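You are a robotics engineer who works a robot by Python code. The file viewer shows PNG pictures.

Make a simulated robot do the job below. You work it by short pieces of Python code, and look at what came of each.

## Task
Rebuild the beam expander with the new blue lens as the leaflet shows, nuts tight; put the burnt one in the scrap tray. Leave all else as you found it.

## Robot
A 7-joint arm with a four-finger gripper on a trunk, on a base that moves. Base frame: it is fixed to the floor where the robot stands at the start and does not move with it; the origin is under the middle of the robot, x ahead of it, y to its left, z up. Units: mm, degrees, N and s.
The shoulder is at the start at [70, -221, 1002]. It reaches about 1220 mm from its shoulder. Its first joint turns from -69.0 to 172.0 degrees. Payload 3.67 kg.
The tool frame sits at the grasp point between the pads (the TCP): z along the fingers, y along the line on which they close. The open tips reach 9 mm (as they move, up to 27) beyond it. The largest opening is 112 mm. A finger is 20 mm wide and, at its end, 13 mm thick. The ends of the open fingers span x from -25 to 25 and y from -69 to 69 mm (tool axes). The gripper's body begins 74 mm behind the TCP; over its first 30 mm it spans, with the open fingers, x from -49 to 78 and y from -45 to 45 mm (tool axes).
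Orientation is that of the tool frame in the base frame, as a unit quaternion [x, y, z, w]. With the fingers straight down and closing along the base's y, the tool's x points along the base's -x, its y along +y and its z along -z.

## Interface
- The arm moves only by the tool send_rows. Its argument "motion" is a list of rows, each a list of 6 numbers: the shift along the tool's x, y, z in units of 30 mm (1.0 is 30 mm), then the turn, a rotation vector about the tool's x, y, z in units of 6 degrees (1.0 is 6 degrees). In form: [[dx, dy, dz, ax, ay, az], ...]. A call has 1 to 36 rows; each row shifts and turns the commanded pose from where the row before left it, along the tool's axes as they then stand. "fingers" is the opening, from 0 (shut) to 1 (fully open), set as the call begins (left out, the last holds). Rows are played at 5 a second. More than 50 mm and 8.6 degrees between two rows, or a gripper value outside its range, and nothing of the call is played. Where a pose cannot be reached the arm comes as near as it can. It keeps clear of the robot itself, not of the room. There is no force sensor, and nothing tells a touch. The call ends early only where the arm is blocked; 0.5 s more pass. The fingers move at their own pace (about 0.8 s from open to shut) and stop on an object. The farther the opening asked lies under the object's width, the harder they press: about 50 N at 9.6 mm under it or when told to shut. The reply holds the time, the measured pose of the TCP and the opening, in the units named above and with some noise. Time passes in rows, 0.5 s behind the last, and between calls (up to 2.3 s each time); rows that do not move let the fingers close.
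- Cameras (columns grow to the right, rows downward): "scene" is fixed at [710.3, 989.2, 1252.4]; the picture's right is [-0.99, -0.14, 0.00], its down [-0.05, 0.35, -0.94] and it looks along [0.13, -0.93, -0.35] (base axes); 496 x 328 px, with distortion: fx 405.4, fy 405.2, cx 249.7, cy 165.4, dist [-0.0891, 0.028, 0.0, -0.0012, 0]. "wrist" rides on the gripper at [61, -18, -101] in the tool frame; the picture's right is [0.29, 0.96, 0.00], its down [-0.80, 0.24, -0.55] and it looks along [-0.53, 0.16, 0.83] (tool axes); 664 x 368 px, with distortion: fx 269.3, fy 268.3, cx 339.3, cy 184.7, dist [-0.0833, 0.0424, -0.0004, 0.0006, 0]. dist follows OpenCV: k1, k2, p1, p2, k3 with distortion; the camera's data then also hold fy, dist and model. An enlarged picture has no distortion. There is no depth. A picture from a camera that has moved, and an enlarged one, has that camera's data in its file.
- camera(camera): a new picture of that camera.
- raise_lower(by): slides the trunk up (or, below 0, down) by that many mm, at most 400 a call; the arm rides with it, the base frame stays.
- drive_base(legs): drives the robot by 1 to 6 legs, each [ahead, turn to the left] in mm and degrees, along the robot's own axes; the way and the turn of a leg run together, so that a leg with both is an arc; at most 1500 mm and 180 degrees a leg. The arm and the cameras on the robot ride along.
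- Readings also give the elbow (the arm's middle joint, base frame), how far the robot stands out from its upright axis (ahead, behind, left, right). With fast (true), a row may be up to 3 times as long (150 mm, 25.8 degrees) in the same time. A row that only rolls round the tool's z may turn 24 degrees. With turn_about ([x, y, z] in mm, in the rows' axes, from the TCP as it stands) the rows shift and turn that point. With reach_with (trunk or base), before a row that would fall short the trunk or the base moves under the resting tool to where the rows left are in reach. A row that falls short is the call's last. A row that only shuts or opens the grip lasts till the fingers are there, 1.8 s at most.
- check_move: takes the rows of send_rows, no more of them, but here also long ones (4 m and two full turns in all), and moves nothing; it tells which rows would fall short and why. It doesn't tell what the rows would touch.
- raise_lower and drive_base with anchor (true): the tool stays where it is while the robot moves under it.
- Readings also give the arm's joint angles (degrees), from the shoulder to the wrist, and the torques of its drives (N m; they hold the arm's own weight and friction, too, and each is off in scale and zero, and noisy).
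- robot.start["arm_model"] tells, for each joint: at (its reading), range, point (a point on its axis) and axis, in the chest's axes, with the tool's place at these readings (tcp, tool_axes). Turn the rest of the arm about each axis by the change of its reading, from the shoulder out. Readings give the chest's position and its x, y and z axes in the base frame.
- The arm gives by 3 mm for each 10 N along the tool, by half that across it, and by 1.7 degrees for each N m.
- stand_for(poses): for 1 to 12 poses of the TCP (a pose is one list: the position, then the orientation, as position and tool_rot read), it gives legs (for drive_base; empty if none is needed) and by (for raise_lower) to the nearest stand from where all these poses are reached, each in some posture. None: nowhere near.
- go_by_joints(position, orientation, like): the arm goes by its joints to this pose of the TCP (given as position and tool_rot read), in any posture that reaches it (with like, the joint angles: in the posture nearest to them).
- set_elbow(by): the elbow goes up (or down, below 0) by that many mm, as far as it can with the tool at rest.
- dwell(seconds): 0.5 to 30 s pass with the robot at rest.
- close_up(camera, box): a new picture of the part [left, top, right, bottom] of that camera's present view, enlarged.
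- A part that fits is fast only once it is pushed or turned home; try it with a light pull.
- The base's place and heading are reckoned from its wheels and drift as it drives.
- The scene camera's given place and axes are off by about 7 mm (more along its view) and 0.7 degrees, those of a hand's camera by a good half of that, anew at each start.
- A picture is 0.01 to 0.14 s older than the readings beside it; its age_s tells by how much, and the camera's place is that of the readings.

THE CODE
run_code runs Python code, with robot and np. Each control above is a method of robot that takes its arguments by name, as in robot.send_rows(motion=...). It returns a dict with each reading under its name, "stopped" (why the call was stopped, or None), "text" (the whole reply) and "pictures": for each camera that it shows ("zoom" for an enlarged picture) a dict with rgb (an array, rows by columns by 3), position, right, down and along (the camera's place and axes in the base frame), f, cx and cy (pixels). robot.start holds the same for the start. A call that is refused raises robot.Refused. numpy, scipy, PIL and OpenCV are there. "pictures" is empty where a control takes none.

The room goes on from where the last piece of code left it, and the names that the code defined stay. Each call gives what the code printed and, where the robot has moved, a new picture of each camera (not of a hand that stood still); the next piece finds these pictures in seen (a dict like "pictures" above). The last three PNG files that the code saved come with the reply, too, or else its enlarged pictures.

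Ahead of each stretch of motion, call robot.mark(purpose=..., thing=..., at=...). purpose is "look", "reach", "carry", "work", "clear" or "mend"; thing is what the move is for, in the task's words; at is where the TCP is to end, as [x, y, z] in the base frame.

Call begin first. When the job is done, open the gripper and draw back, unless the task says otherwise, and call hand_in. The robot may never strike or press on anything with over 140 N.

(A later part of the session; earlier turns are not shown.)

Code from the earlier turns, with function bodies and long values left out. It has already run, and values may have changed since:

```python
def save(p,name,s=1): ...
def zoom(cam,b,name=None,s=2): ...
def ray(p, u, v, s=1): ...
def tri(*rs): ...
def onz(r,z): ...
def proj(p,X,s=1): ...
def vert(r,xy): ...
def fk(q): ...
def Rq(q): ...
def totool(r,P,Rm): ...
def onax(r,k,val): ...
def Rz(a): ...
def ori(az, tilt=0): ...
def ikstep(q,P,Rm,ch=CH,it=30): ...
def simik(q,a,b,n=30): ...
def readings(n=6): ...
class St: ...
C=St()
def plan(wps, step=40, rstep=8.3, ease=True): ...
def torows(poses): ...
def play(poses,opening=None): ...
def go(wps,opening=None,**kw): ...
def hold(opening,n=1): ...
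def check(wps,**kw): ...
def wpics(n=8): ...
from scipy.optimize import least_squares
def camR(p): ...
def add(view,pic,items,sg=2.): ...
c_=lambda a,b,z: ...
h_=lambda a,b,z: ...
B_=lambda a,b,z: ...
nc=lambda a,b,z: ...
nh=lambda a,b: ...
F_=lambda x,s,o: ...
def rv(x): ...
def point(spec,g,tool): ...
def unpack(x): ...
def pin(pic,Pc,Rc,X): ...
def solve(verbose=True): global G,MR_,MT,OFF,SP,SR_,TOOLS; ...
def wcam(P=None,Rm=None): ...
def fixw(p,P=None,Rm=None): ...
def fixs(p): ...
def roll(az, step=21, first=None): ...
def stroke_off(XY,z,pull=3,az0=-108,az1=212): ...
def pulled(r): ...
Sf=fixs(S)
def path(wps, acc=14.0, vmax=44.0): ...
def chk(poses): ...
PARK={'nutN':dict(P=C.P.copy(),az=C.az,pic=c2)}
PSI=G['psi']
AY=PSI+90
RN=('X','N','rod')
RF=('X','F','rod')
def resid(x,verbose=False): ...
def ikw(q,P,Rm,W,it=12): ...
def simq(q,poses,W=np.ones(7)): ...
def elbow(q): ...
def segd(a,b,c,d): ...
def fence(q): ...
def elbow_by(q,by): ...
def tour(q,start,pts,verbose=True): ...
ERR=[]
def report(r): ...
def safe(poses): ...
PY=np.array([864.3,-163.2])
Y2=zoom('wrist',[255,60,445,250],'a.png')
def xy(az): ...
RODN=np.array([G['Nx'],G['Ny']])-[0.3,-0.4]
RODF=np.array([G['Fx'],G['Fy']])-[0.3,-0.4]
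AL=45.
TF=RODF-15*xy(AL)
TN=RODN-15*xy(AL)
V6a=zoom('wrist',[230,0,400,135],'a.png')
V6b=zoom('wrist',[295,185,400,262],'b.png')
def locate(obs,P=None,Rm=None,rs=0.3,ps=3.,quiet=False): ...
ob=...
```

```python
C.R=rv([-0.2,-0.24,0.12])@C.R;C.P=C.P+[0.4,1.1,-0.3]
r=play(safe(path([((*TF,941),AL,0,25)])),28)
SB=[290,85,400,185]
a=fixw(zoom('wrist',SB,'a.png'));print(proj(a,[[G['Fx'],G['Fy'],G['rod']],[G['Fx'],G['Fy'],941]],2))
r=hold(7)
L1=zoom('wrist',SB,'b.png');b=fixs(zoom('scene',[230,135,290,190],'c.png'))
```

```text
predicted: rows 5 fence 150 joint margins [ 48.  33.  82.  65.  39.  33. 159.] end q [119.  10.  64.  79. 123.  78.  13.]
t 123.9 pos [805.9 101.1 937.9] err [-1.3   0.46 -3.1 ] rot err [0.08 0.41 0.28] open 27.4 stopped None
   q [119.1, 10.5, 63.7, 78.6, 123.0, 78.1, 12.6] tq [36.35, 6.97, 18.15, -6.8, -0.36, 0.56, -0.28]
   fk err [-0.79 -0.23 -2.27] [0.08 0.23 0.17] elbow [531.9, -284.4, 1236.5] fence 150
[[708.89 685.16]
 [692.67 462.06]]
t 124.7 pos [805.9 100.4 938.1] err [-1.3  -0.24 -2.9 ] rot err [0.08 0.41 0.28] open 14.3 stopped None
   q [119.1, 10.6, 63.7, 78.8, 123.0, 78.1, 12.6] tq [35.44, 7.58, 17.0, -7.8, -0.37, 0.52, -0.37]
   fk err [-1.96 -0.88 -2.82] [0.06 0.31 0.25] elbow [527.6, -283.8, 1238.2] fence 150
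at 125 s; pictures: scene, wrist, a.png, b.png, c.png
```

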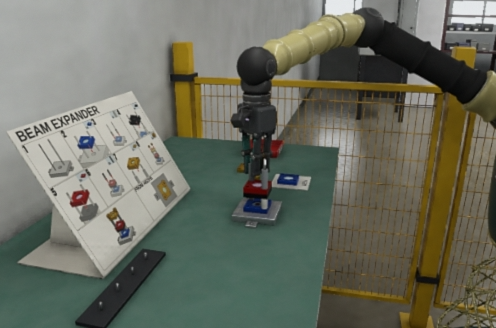

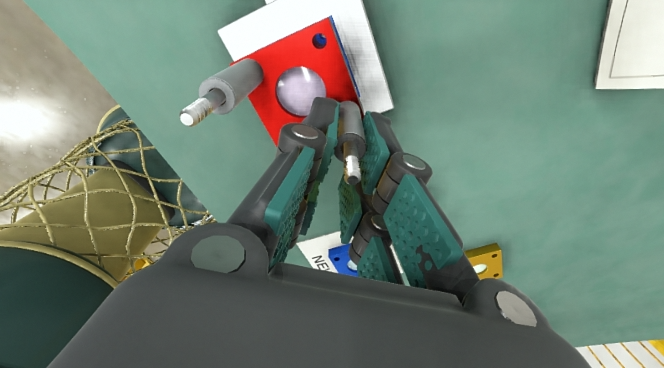

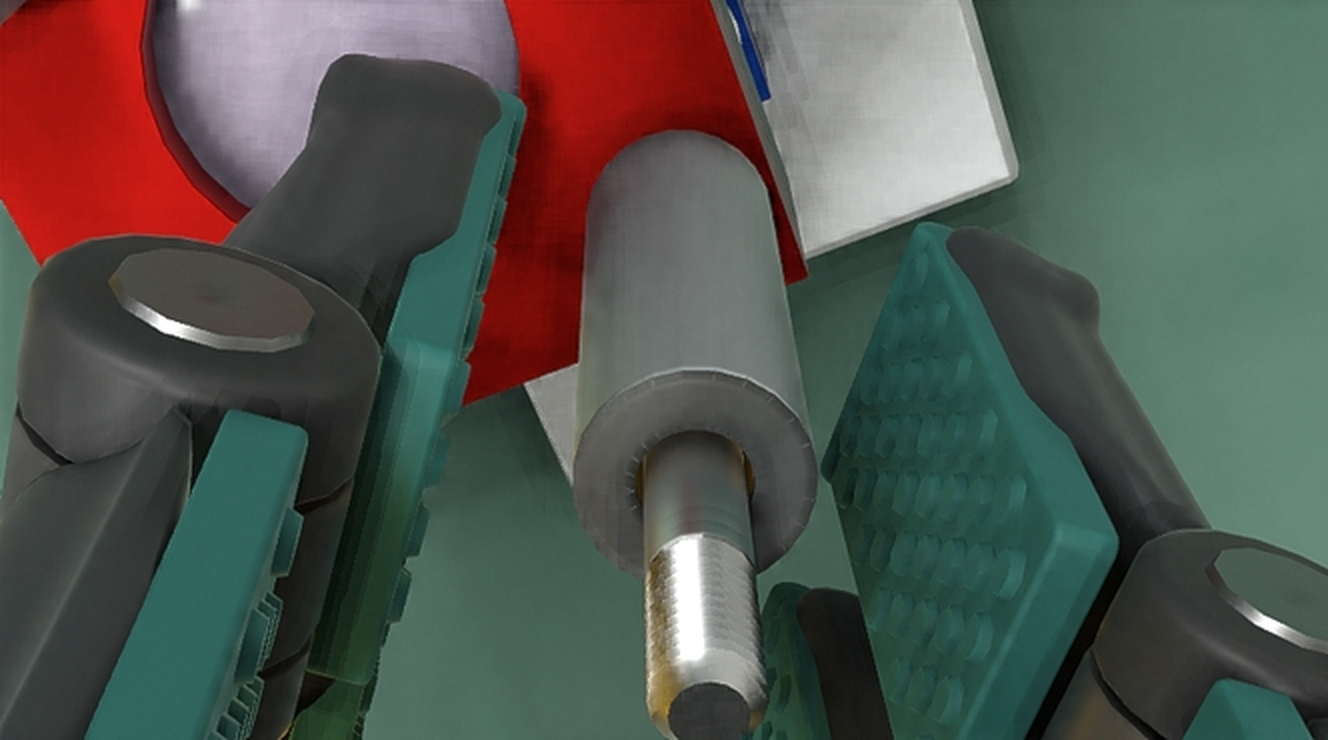

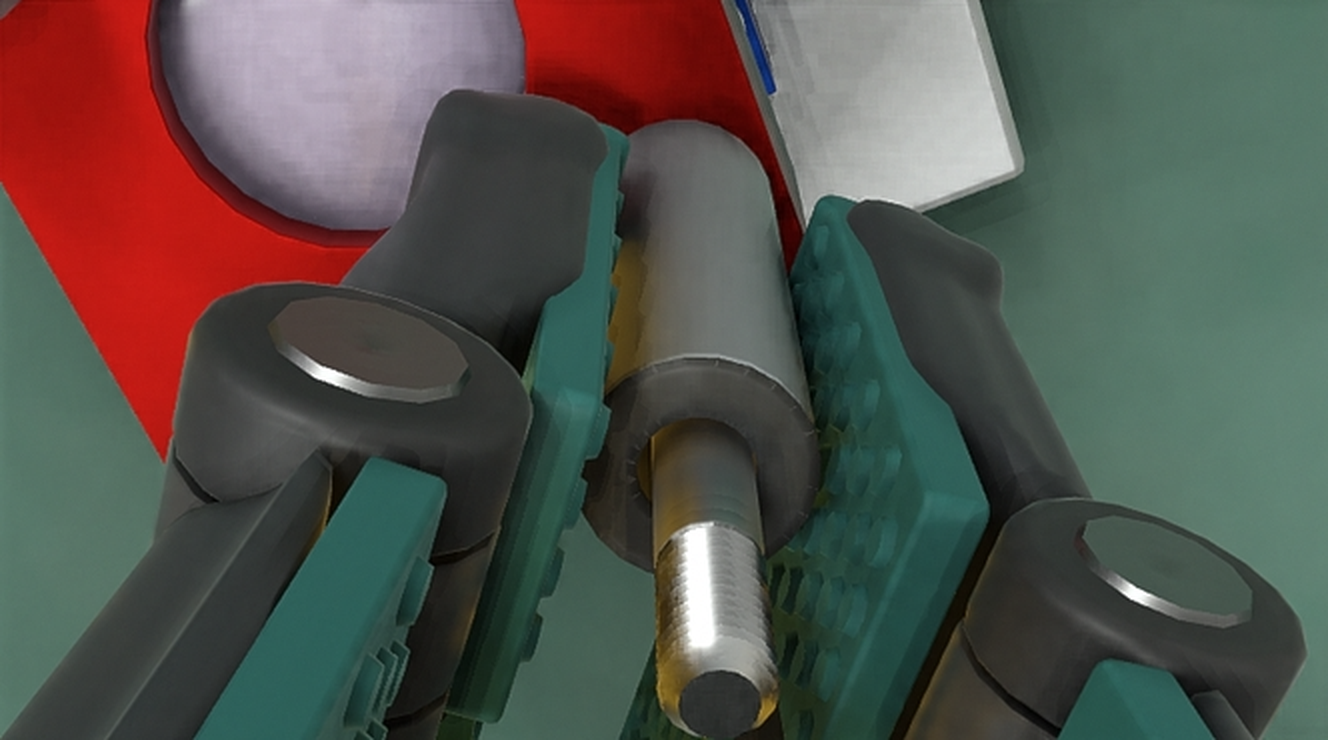

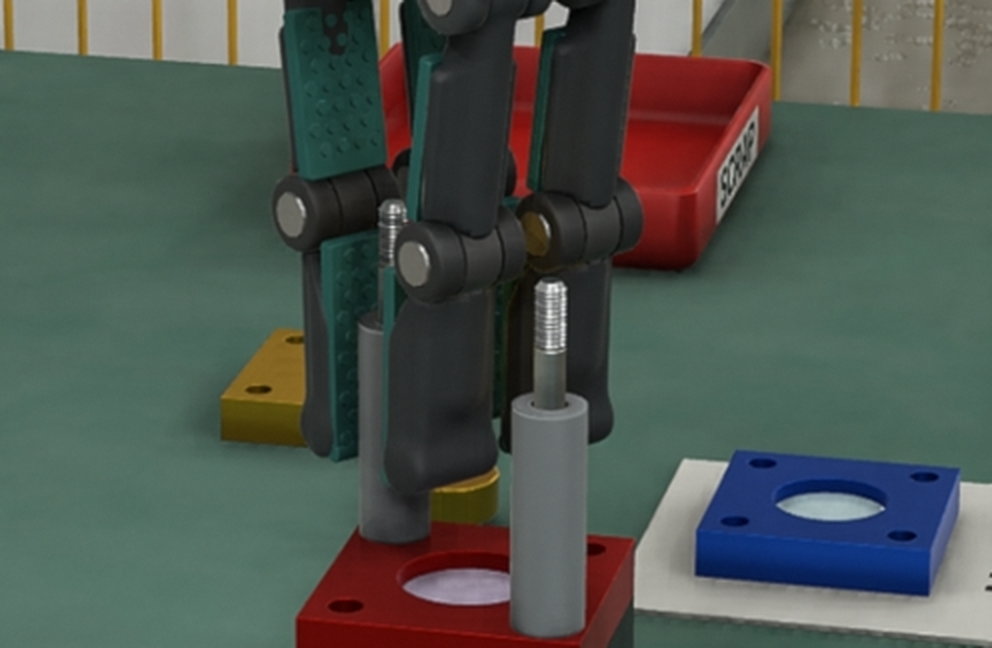

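```python
def truez(): 
    e=ERR[-1];return e[1][2]+(e[4][2]+e[5][2])/2
SLF=np.array([905.,-68]);SLN=np.array([905.,-5])
T=SLF-15*xy(AL)
robot.mark(purpose='carry',thing='far long spacer: park on the table',at=[*T,863.5])
r=play(safe(path([((*TF,1016),AL,0,18),((*TF,1032),AL,0,25,10),((*T,1015),AL,0,44,70),((*T,880),AL,0,44,5),((*T,863.5),AL,0,5)])))
print(truez())
a=zoom('wrist',SB,'a.png');uv=proj(Sf,[*SLF,840])[0];b=fixs(zoom('scene',[uv[0]-24,uv[1]-18,uv[0]+24,uv[1]+14],'b.png'));print(proj(b,[[*SLF,820],[*SLF,865]],2))
```

```text
predicted: rows 17 fence 120 joint margins [ 47.  33.  81.  66.  38.  29. 159.] end q [113.  21.  59.  74. 117.  76.  -1.]
t 128.6 pos [893.4 -80.1 861.6] err [-0.99 -1.49 -1.9 ] rot err [0.08 0.41 0.28] open 14.3 stopped None
   q [113.4, 21.3, 59.0, 74.5, 117.9, 76.5, -1.5] tq [38.11, -0.6, 18.88, -5.96, -0.11, 0.64, -0.31]
   fk err [-2.68 -0.55 -1.95] [0.07 0.39 0.24] elbow [533.5, -383.1, 1180.4] fence 120
861.5774311920939
[[499.   495.39]
 [492.21 196.58]]
at 129 s; pictures: scene, wrist, a.png, b.png
```

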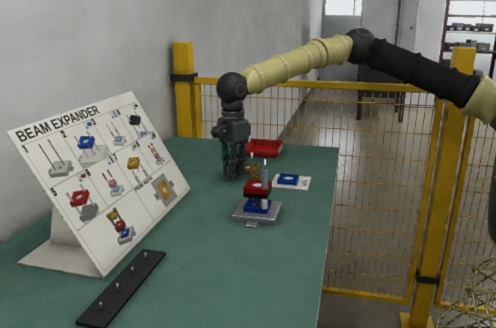

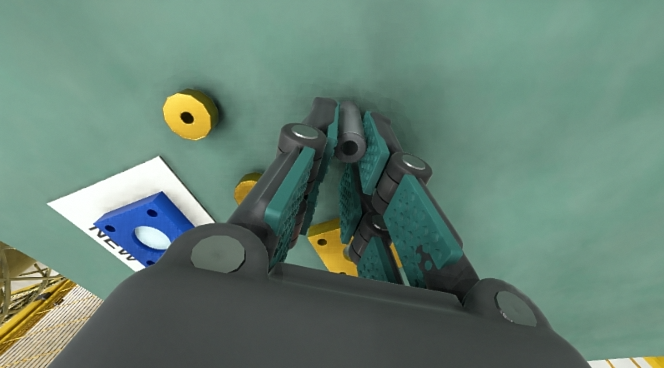

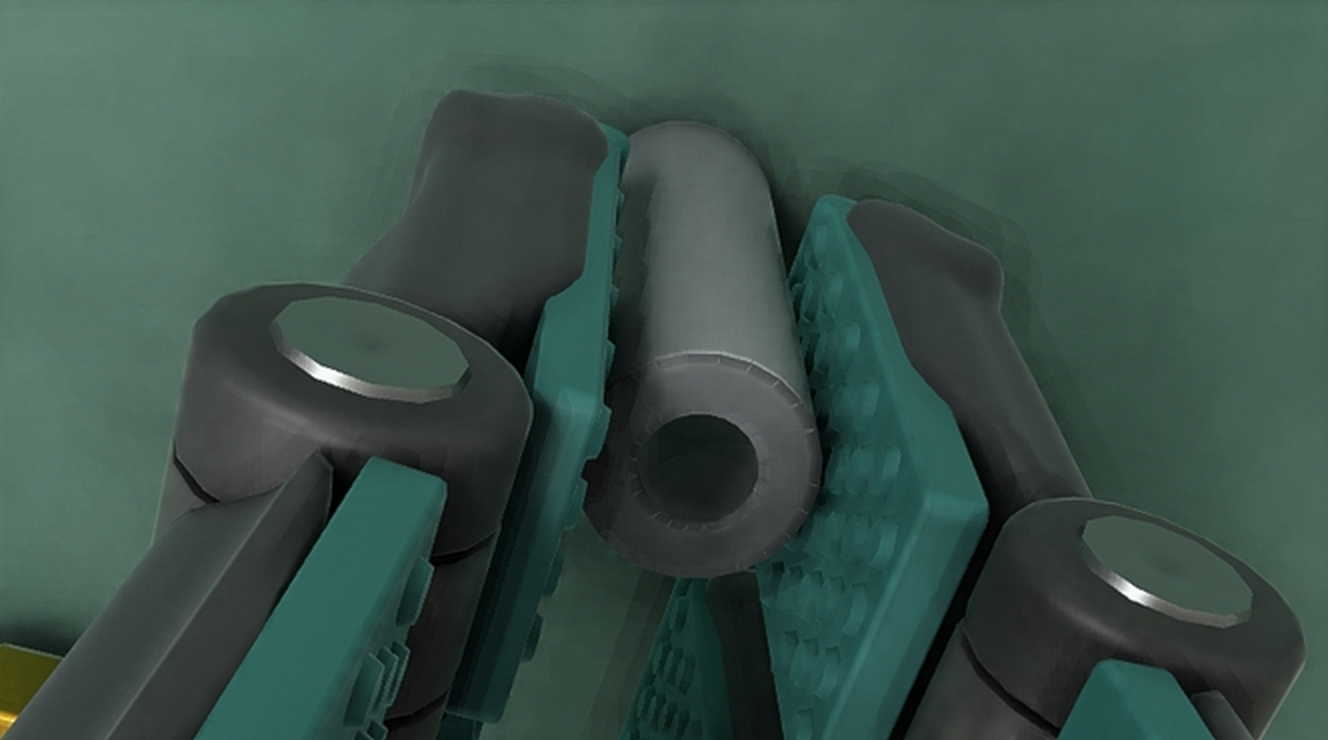

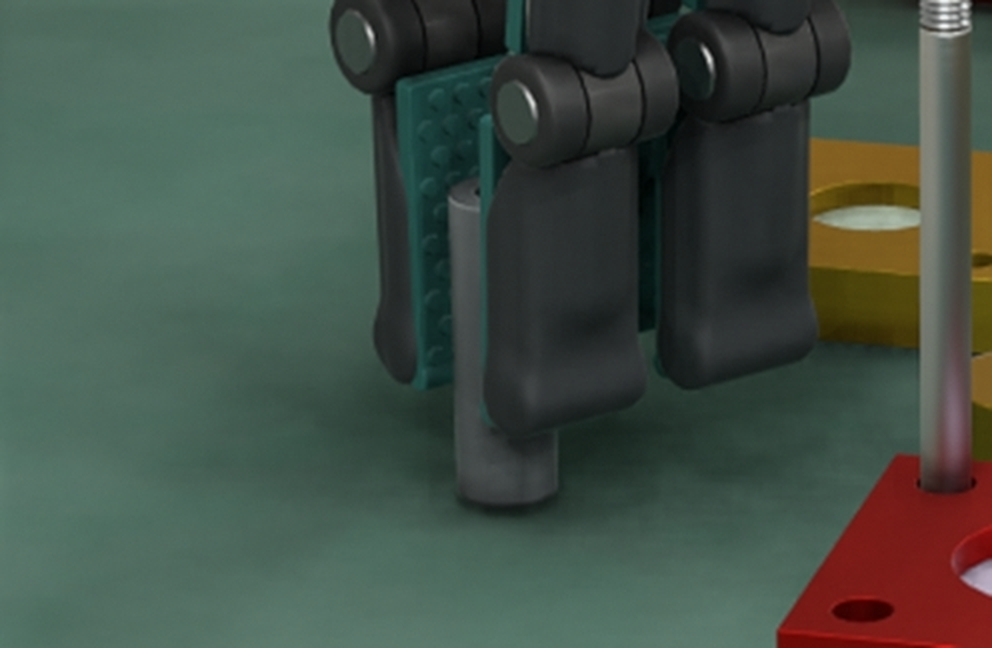

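```python
robot.mark(purpose='clear',thing='far long spacer',at=[*T,905])
r=play([(C.P+[0,0,-0.4],C.az,0)],28)
a=zoom('wrist',SB,'a.png');b=fixs(zoom('scene',[uv[0]-24,uv[1]-18,uv[0]+24,uv[1]+14],'b.png'))
PARK['longF']=dict(P=C.P.copy(),az=C.az,pic=a)
```

```text
t 129.1 pos [894.  -78.5 862.5] err [-0.39  0.11 -0.6 ] rot err [0.08 0.41 0.18] open 28.6 stopped None
   q [113.4, 21.3, 59.0, 74.4, 117.9, 76.5, -1.5] tq [38.02, 0.32, 17.62, -6.02, -0.32, 0.64, -0.31]
   fk err [-1.96 -1.1  -1.15] [0.09 0.34 0.15] elbow [534.5, -380.7, 1180.9] fence 120
at 129 s; pictures: scene, wrist, a.png, b.png
```

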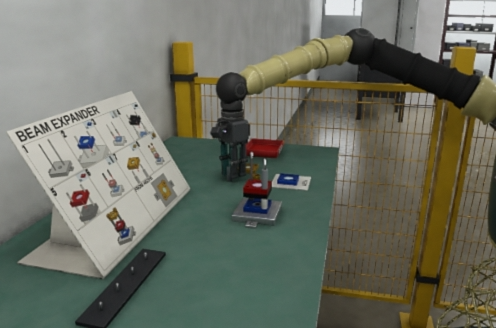

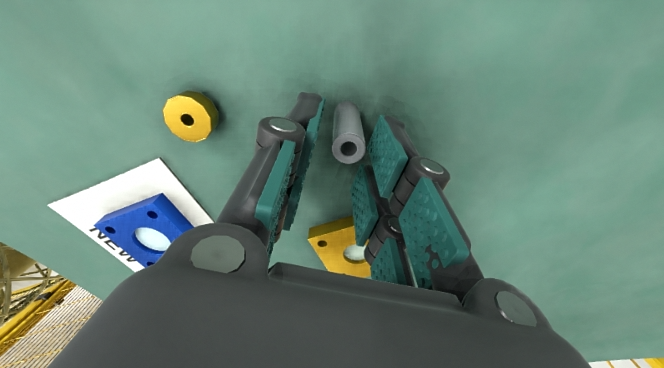

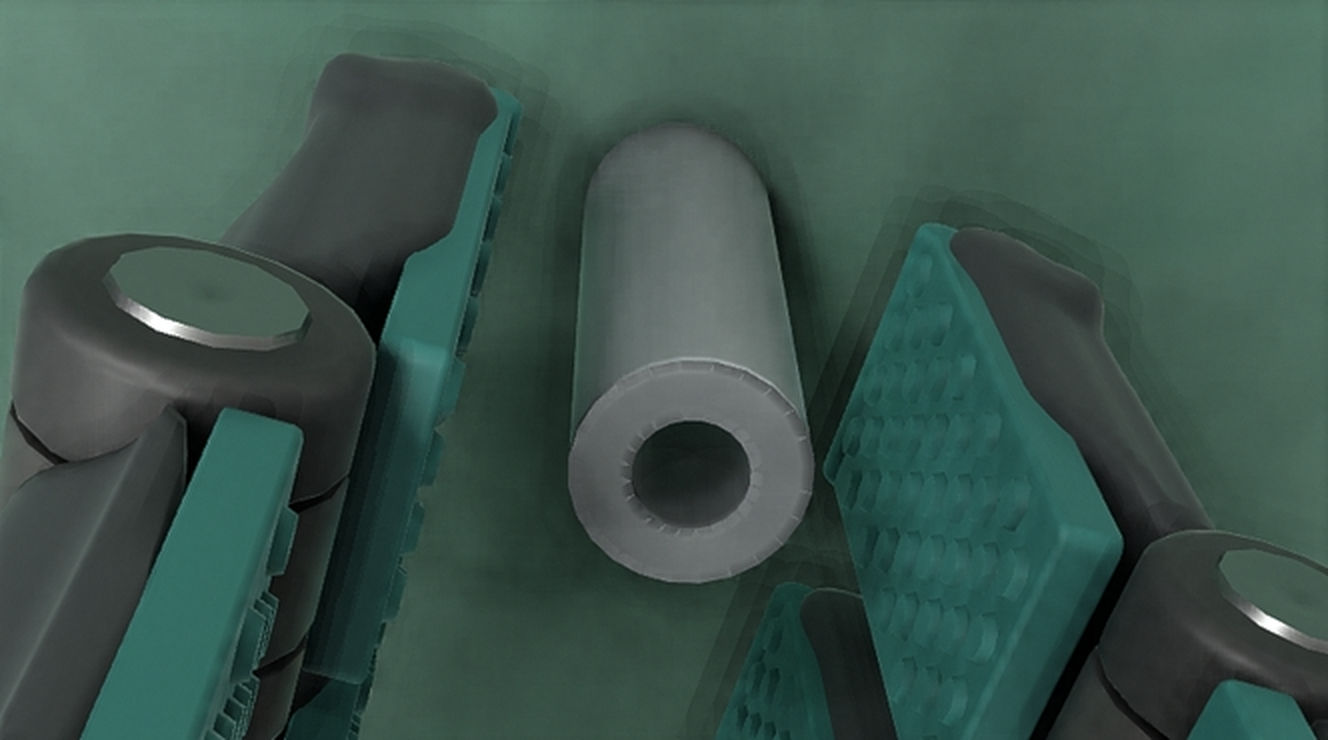

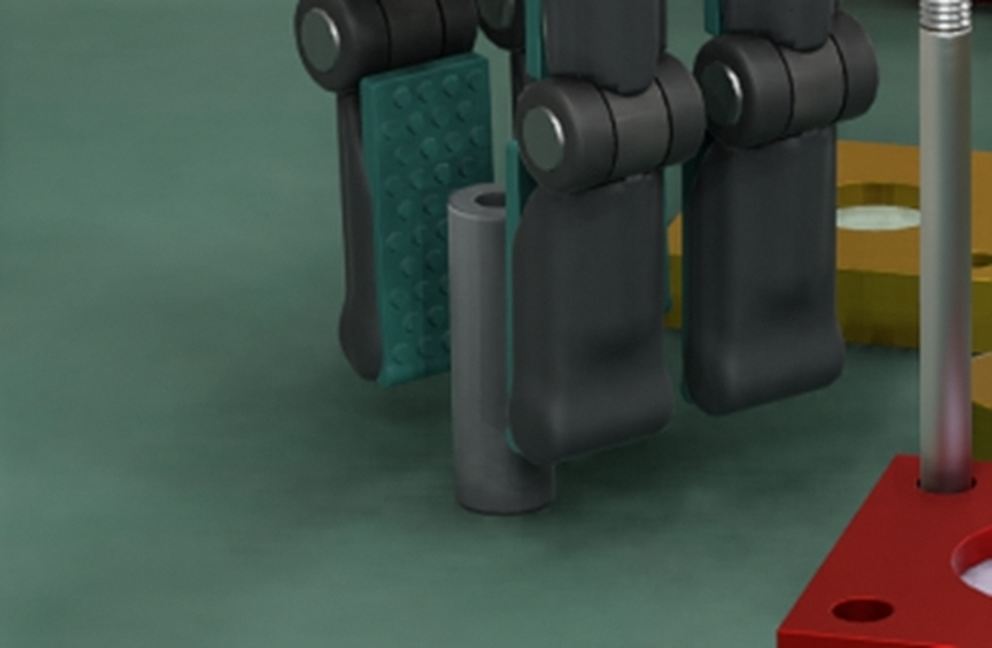

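```python
robot.mark(purpose='reach',thing='near long spacer',at=[*TN,941])
r=play(safe(path([((*T,905),AL,0,25),((*T,1022),AL,0,44,80),((*TN,1016),AL,0,44,16),((*TN,941),AL,0,25)])))
a=zoom('wrist',SB,'a.png')
r=hold(7);zg=truez()
L2=zoom('wrist',SB,'b.png')
assert 12<r['opening']<16
T=SLN-15*xy(AL)
robot.mark(purpose='carry',thing='near long spacer: park on the table',at=[*T,863.2])
zt=863.2+np.clip(zg-938.4,-1,2)*0.6
r=play(safe(path([((*TN,1016),AL,0,18),((*TN,1034),AL,0,25,10),((*T,1022),AL,0,44,50),((*T,880),AL,0,44,5),((*T,zt),AL,0,5)])))
print(zg,truez())
uv=proj(Sf,[*SLN,840])[0];b=fixs(zoom('scene',[uv[0]-24,uv[1]-18,uv[0]+24,uv[1]+14],'c.png'));print(proj(b,[[*SLN,820],[*SLN,865]],2))
```

```text
predicted: rows 15 fence 120 joint margins [ 46.  31.  80.  63.  37.  29. 155.] end q [121.   8.  64.  81. 124.  77.  17.]
t 132.6 pos [772.2 142.4 940.1] err [ 0.41 -2.49 -0.9 ] rot err [0.08 0.41 0.28] open 28.6 stopped None
   q [120.5, 7.9, 64.2, 81.3, 124.4, 76.6, 17.0] tq [34.28, 8.05, 17.34, -7.36, -0.3, 0.56, -0.33]
   fk err [-0.65 -2.13 -2.57] [0.14 0.36 0.17] elbow [525.7, -259.3, 1251.5] fence 156
t 133.1 pos [772.4 142.5 939.9] err [ 0.61 -2.39 -1.1 ] rot err [0.23 0.34 0.18] open 14.5 stopped None
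   q [120.5, 7.9, 64.2, 81.2, 124.4, 76.6, 16.9] tq [34.56, 10.18, 17.15, -6.97, -0.37, 0.66, -0.24]
   fk err [ 0.15 -2.06 -2.11] [0.17 0.31 0.18] elbow [525.7, -259.3, 1251.5] fence 156
   predicted: rows 17 fence 137 joint margins [ 46.  30.  80.  63.  37.  29. 155.] end q [113.  16.  60.  72. 119.  76.   1.]
t 137.0 pos [893.2 -15.7 863. ] err [-1.19 -0.09 -0.8 ] rot err [0.06 0.15 0.03] open 14.5 stopped None
   q [112.8, 16.0, 59.7, 72.1, 118.9, 76.2, 1.4] tq [39.06, 1.94, 17.43, -6.38, -0.13, 0.71, -0.36]
   fk err [-1.98 -0.26 -2.  ] [-0.07  0.08  0.18] elbow [547.4, -333.8, 1181.0] fence 136
939.3943017817207 862.3982383018583
[[498.91 502.6 ]
 [490.61 190.  ]]
at 137 s; pictures: scene, wrist, a.png, b.png, c.png
```

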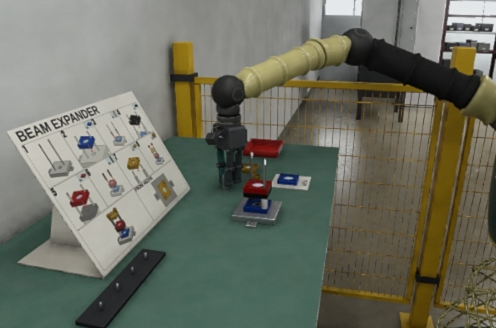

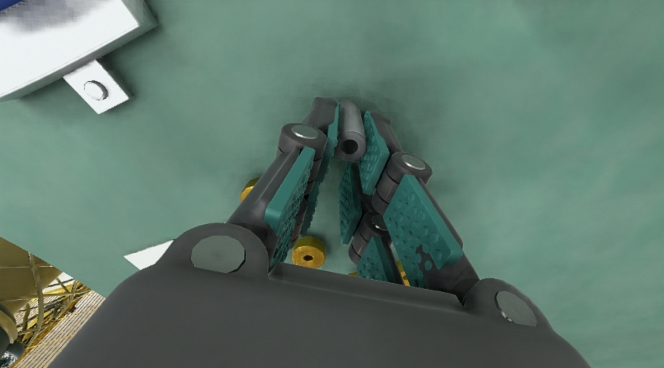

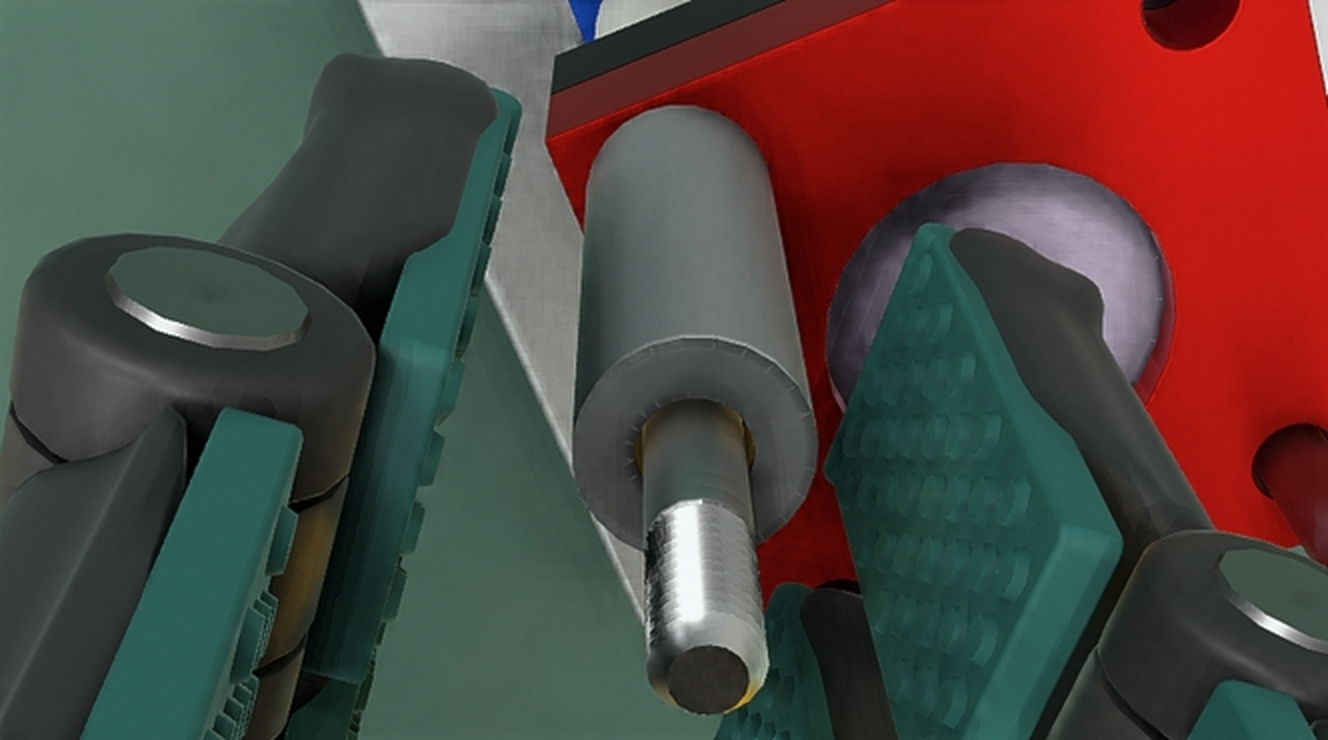

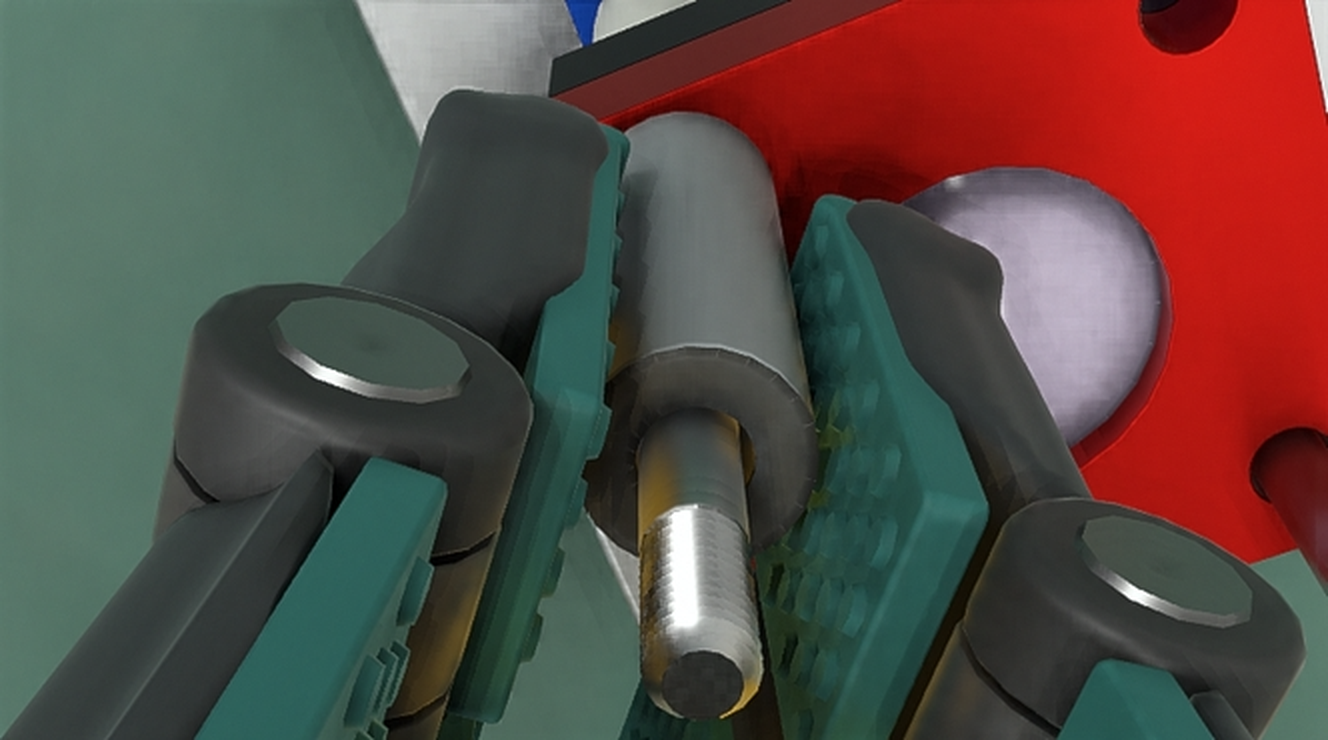

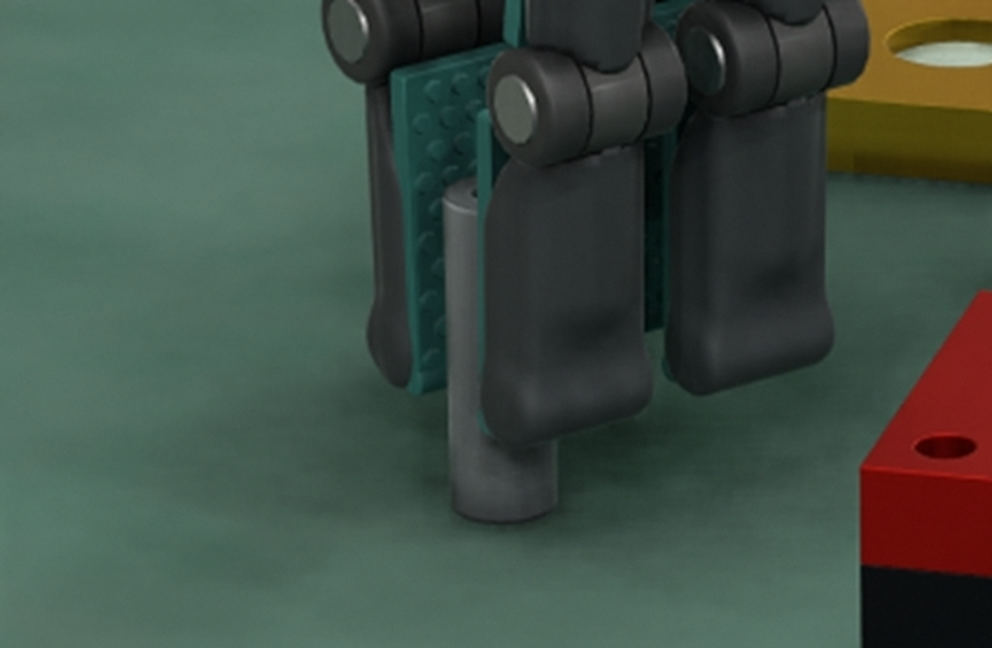

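```python
robot.mark(purpose='clear',thing='near long spacer',at=[*T,905])
r=hold(28)
a=zoom('wrist',SB,'a.png');PARK['longN']=dict(P=C.P.copy(),az=C.az,pic=a)
TI=55.
CT=np.array([G['cx'],G['cy']]);TP=CT-5*xy(PSI)
robot.mark(purpose='reach',thing='red plate',at=[*TP,922])
r=play(safe(path([((*T,908),AL,0,25),((T[0]-15,T[1]+10,1025),30,15,44,80),((TP[0]-22,TP[1]+2.4,1025),PSI,TI,44,25)][:1])))
```

```text
t 137.6 pos [893.4 -15.6 863.1] err [-0.99  0.01 -0.7 ] rot err [0.06 0.15 0.03] open 27.9 stopped None
   q [112.8, 15.9, 59.7, 71.9, 119.0, 76.2, 1.4] tq [38.98, 2.57, 17.29, -6.19, -0.17, 0.69, -0.29]
   fk err [-1.09  0.35 -1.32] [0.01 0.06 0.08] elbow [548.6, -333.6, 1184.3] fence 137
   predicted: rows 4 fence 137 joint margins [ 55.  39.  86.  68.  44.  36. 171.] end q [115.  16.  61.  70. 120.  79.   1.]
t 138.7 pos [892.9 -15.8 906.4] err [-1.49 -0.19 -1.6 ] rot err [0.11 0.04 0.03] open 27.9 stopped None
   q [115.0, 16.0, 60.9, 71.0, 120.2, 79.1, 0.7] tq [37.88, 2.28, 16.76, -6.06, -0.25, 0.72, -0.22]
   fk err [-1.86 -0.56 -1.4 ] [ 0.02 -0.05  0.13] elbow [537.9, -334.6, 1200.9] fence 136
at 139 s; pictures: scene, wrist, a.png
```

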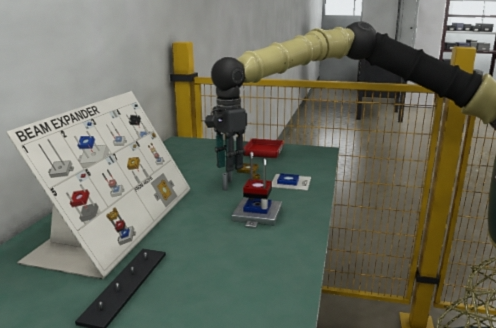

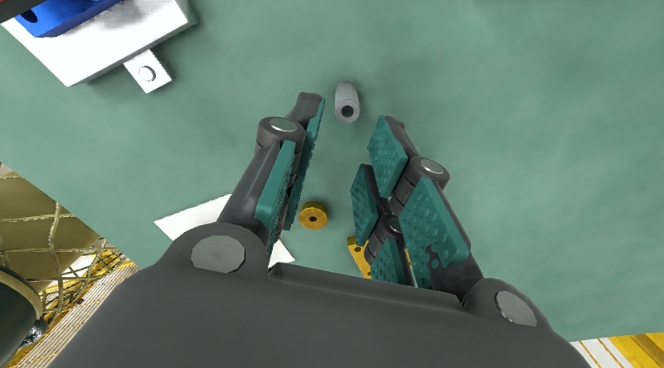

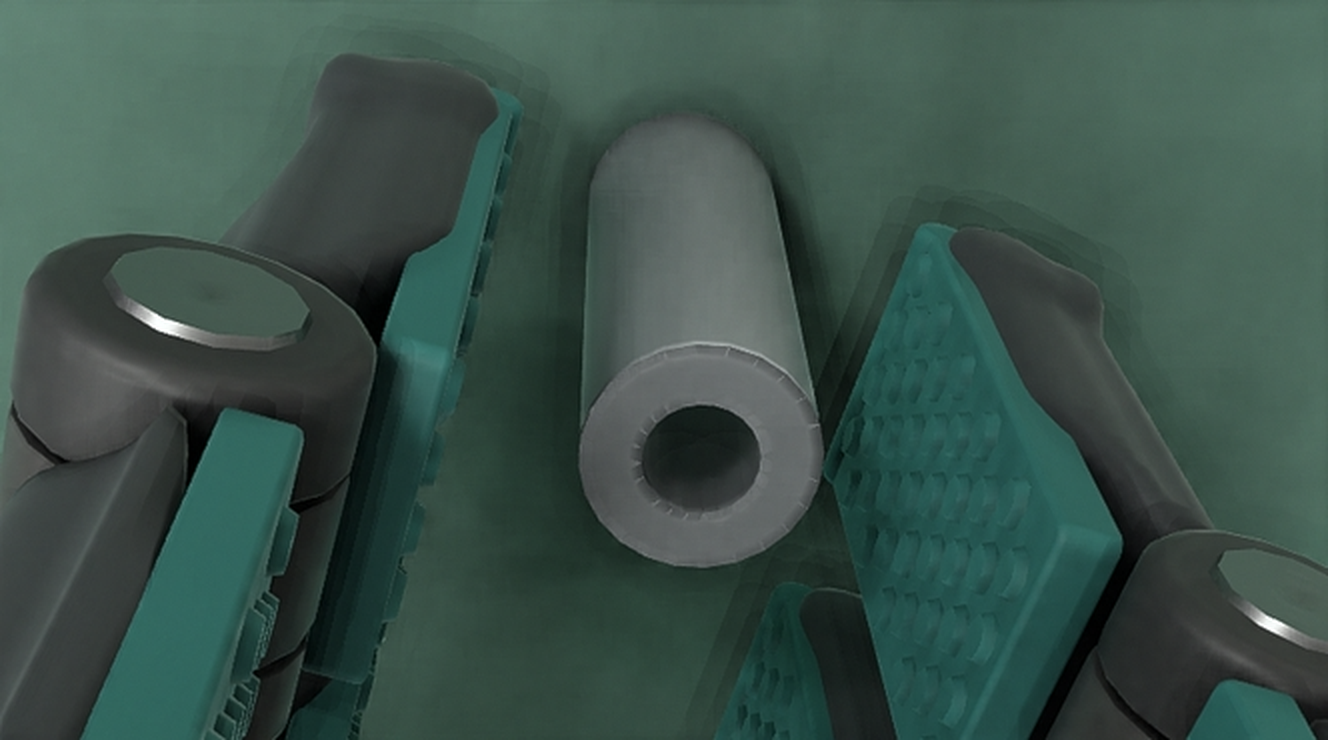

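```python
r=play(safe(path([((T[0]-15,T[1]+10,1025),30,15,44,80),((TP[0]-22,TP[1]+2.4,1028),PSI,TI,44,25),((TP[0]-6,TP[1]+0.7,945),PSI,TI,25)])),74)
V7a=zoom('wrist',[245,30,445,230],'b.png');V7s=fixs(zoom('scene',[228,135,318,225],'c.png'))
```

```text
predicted: rows 15 fence 115 joint margins [25. 20. 85. 38. 44. 36. 50.] end q [140.  -3.  44. 106.  71.  53. 122.]
t 142.1 pos [788.6 132.3 942.2] err [-0.81 -1.94 -2.8 ] rot err [ 0.16 -0.04 -0.24] open 73.7 stopped None
   q [138.3, -1.8, 45.4, 106.2, 70.0, 55.1, 121.1] tq [28.59, 17.88, 9.19, -8.55, -1.3, 1.29, -0.28]
   fk err [-0.87 -1.71 -0.61] [ 0.21  0.03 -0.23] elbow [431.4, -174.9, 1372.4] fence 174
at 142 s; pictures: scene, wrist, b.png, c.png
```

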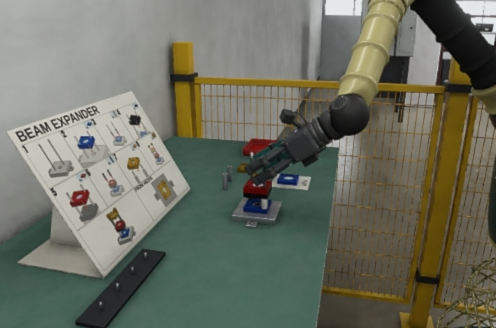

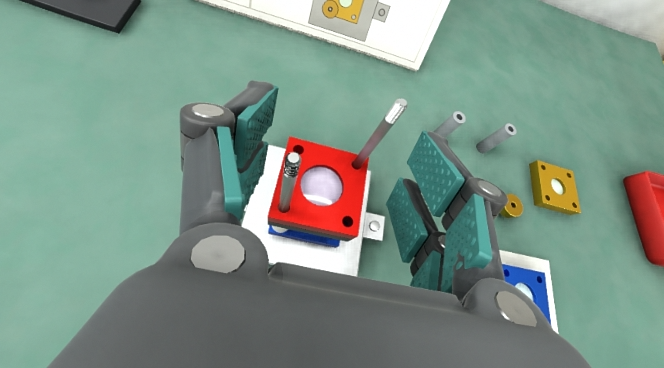

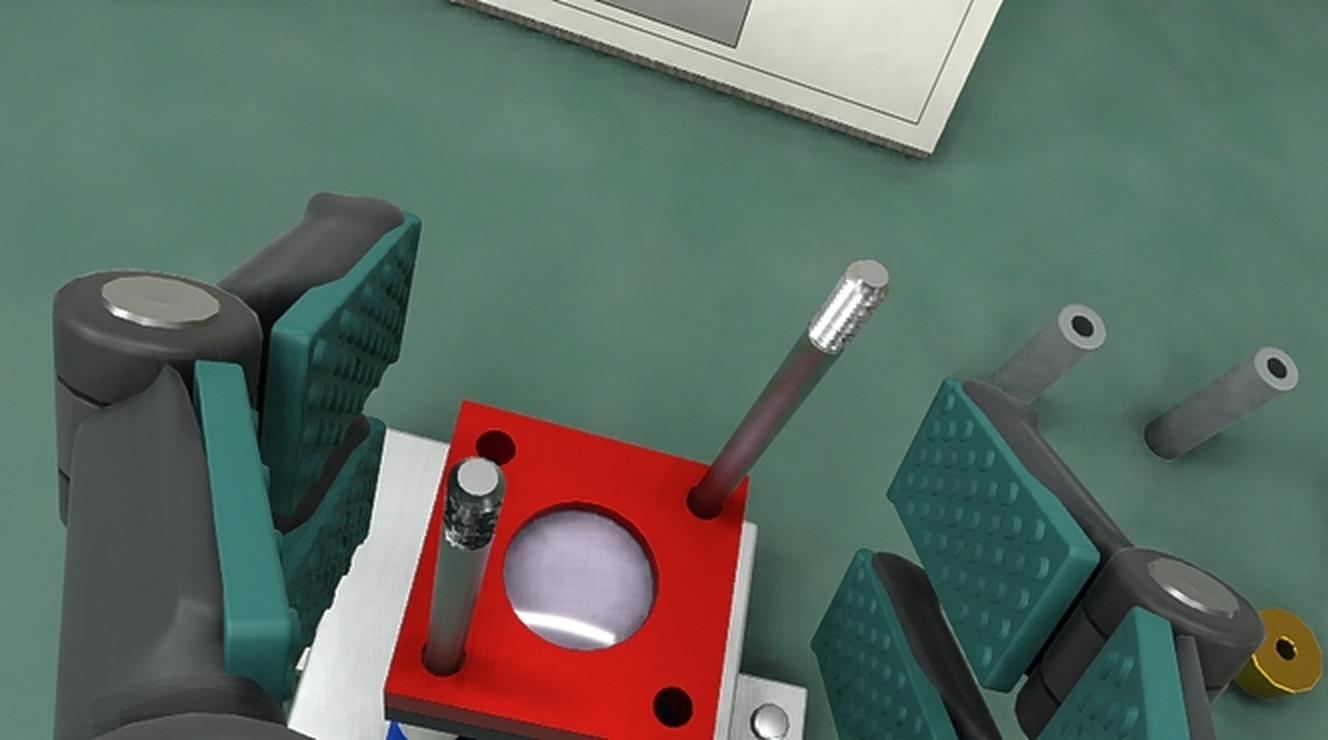

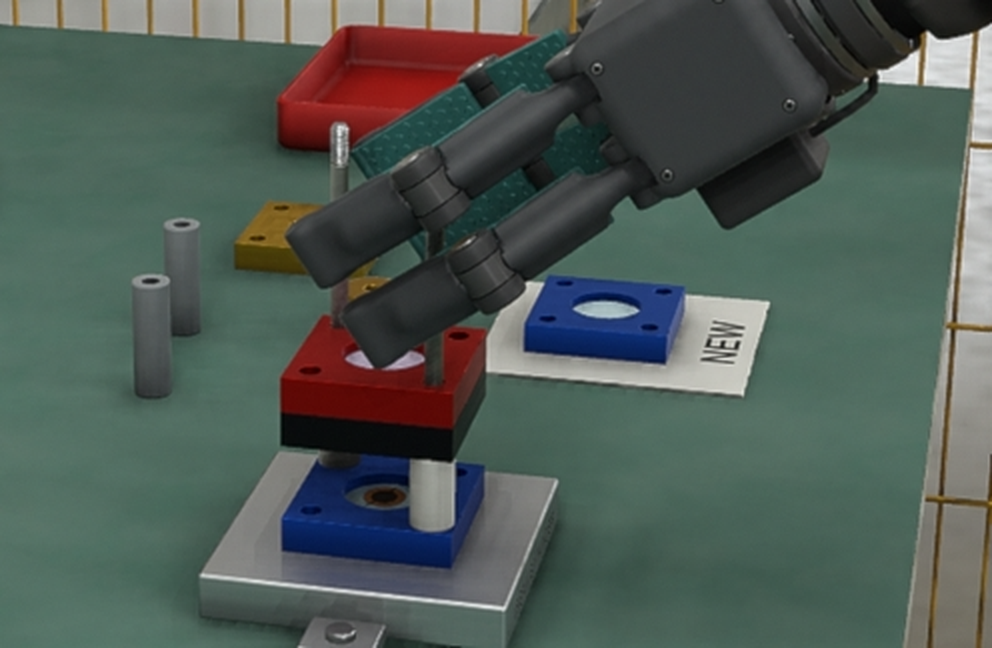

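```python
ob=[(V7a,RN,478,476),(V7a,RF,869,274),(V7a,c_(1,1,'rt'),463,401),(V7a,c_(1,-1,'rt'),749,478),(V7a,c_(-1,1,'rt'),385,692),(V7a,h_(1,1,'rt'),495,447),(V7a,h_(-1,-1,'rt'),673,707)]
Pt,Rt=locate(ob)
# mean errors since the last correction
E=ERR[3:];print(np.mean([e[4] for e in E],0),np.mean([e[5] for e in E],0),np.mean([e[6] for e in E],0))
for nm,(u,v) in dict(longN=(1082,326),longF=(1276,369)).items(): print(nm,onz(ray(fixw(V7a,Pt,Rt),u,v,2),865))
print(proj(V7s,[Pt+Rt@np.array([x,-37-y,22]) for x in (-25,-5,5,25) for y in (0,13)],2))
```

```text
true - cmd [-1.29 -1.45 -1.85] rot [ 0.14 -0.25 -0.24] sd [0.31 0.15 0.54 0.17 0.19 0.21] res px [-1.  0.  2.  0.  0. -0. -1. -1. -1. -2.  1.  2. -1. -0.]
[-0.75 -0.83 -1.64] [-1.37 -0.91 -1.82] [0.1  0.27 0.13]
longN [904.11  -3.98 865.  ]
longF [903.44 -67.36 865.  ]
[[386.48 354.59]
 [376.95 370.13]
 [350.52 301.82]
 [340.47 316.69]
 [332.46 275.3 ]
 [322.15 289.84]
 [296.16 222.02]
 [285.32 235.88]]
at 142 s; pictures: none, as the robot has not moved
```

```python
SH=np.array([-1.2,-1.3,-1.8]);C.P=C.P+SH;OFF=np.zeros(3)
for k in ('longF','longN'): PARK[k]['P']=PARK[k]['P']+SH
PARK['yellow']['P']=PARK['yellow']['P']+[-0.5,0.3,0]
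r=play(safe(path([((*TP,921.8),PSI,TI,10)])),66)
PB=[245,85,420,265]
a=zoom('wrist',PB,'a.png');b=fixs(zoom('scene',[232,160,292,205],'b.png'))
```

```text
predicted: rows 3 fence 174 joint margins [ 32.  20. 102.  38.  95.  60.  49.] end q [136.  -3.  44. 106.  68.  55. 123.]
t 143.0 pos [794.2 134.1 920.3] err [-1.21  0.56 -1.5 ] rot err [ 0.11 -0.04 -0.39] open 65.8 stopped None
   q [136.7, -2.9, 44.2, 105.6, 68.1, 54.7, 123.1] tq [29.34, 17.08, 9.37, -8.36, -1.39, 1.34, -0.22]
   fk err [0.37 1.73 0.85] [ 0.19 -0.11 -0.22] elbow [447.4, -170.8, 1358.4] fence 175
at 143 s; pictures: scene, wrist, a.png, b.png
```

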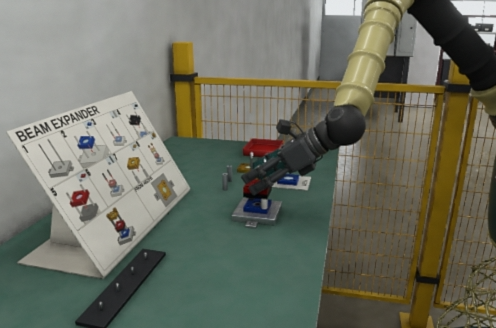

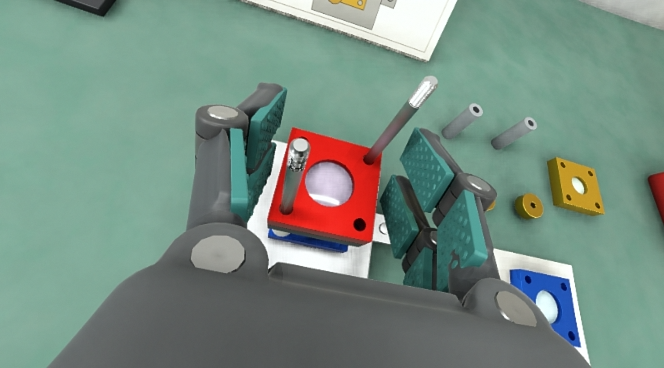

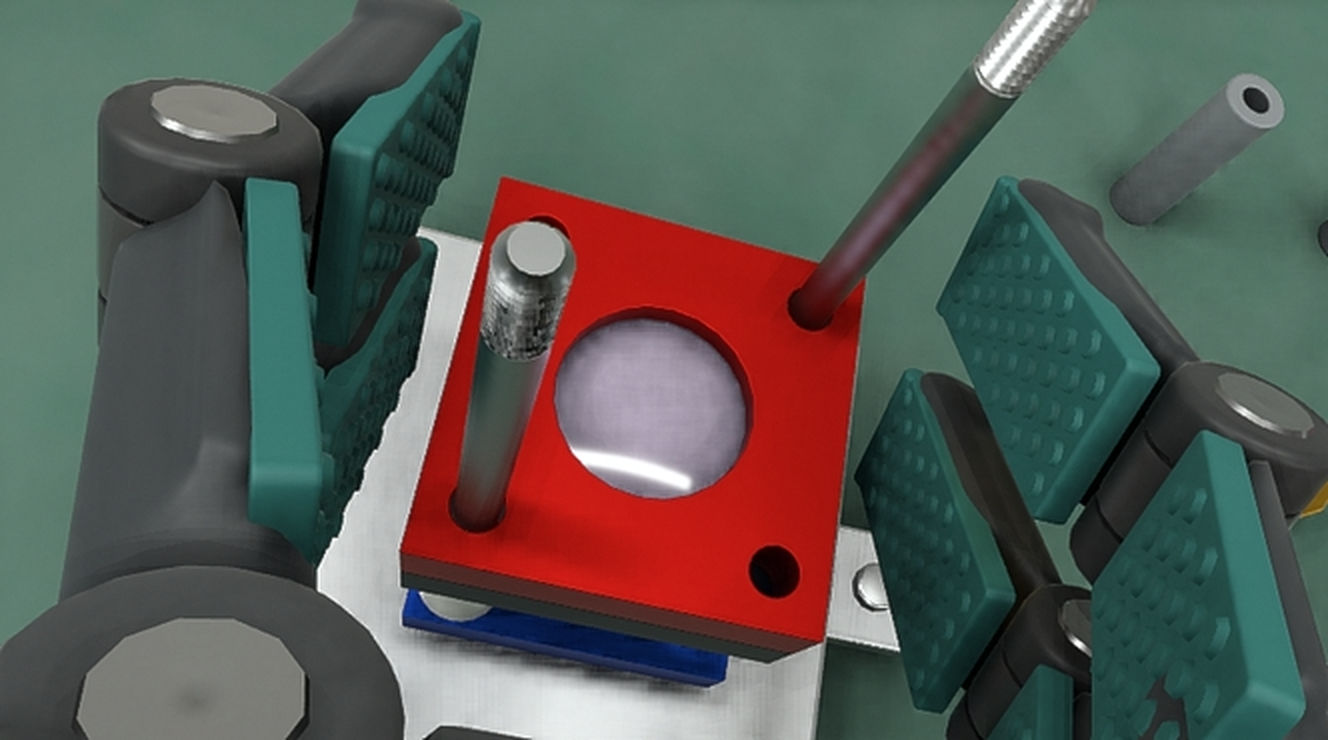

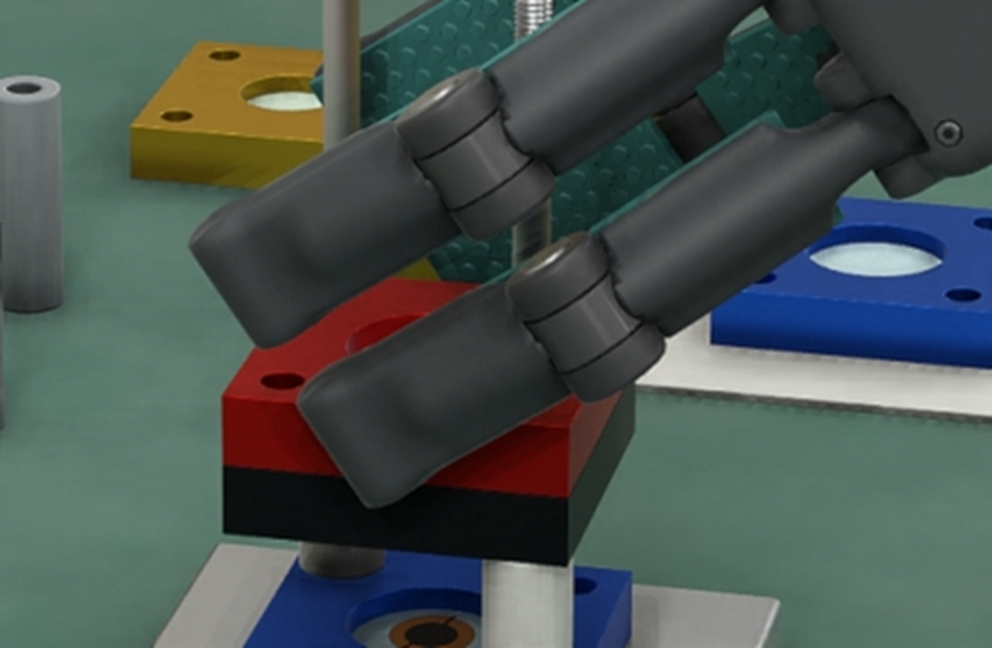

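```python
ob=[(a,RN,535,248),(a,c_(1,1,'rt'),503,177),(a,c_(1,-1,'rt'),866,280),(a,c_(-1,1,'rt'),401,551),(a,c_(-1,-1,'rt'),823,642),(a,h_(-1,-1,'rt'),774,571),(a,c_(-1,1,'bb'),402,625),(a,c_(-1,-1,'bb'),709,686)]
Pt,Rt=locate(ob)
print('corner at 56:',Pt+Rt@np.array([-25,28,25.3]),'black top',G['kb']+G['th'])
print(onax((lambda r:(Rt.T@(r[0]-Pt),Rt.T@r[1]))(ray(fixw(a,Pt,Rt),855,482,2)),1,32.9))
```

```text
true - cmd [-0.64  0.16 -1.39] rot [ 0.11 -0.1  -0.09] sd [0.2  0.11 0.46 0.12 0.13 0.17] res px [ 0.  0.  0. -0. -0. -3. -0. -0. -1. -0.  0.  1.  2. -0. -2.  1.]
corner at 56: [798.07 105.23 885.37] black top 883.9248904088653
[-24.57  32.9   21.96]
at 143 s; pictures: none, as the robot has not moved
```

```python
r=hold(46)
R0p=zoom('wrist',PB,'a.png');ZRED=Pt[2]
robot.mark(purpose='carry',thing='red plate: park on the table',at=[855,290,858])
r=play(safe(path([((*(TP+[0.4,-0.1]),935),PSI,TI,7),((*(TP+[0.4,-0.1]),1009),PSI,TI,14)])))
R1p=zoom('wrist',PB,'b.png');R1s=fixs(zoom('scene',[232,130,292,175],'c.png'))
```

```text
t 143.6 pos [794.2 133.9 920.2] err [-1.21  0.36 -1.6 ] rot err [ 0.11 -0.04 -0.39] open 55.8 stopped None
   q [136.6, -2.9, 44.2, 105.6, 68.1, 54.7, 123.1] tq [29.28, 16.72, 9.62, -9.03, -1.38, 1.17, -0.28]
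   fk err [ 0.32  1.55 -0.47] [ 0.2  -0.01 -0.22] elbow [442.1, -168.5, 1360.7] fence 175
   predicted: rows 9 fence 172 joint margins [ 28.  20. 100.  38.  88.  60.  50.] end q [142.  -0.  47. 104.  76.  54. 113.]
t 145.9 pos [ 796.8  133.9 1009.7] err [0.99 0.46 0.7 ] rot err [0.17 0.27 0.02] open 55.8 stopped None
   q [142.2, -0.1, 47.0, 103.4, 77.0, 54.2, 112.5] tq [27.28, 17.59, 9.34, -9.71, -1.6, 1.02, -0.34]
   fk err [2.51 0.13 0.19] [ 0.05  0.22 -0.19] elbow [407.8, -189.5, 1395.9] fence 171
at 146 s; pictures: scene, wrist, a.png, b.png, c.png
```

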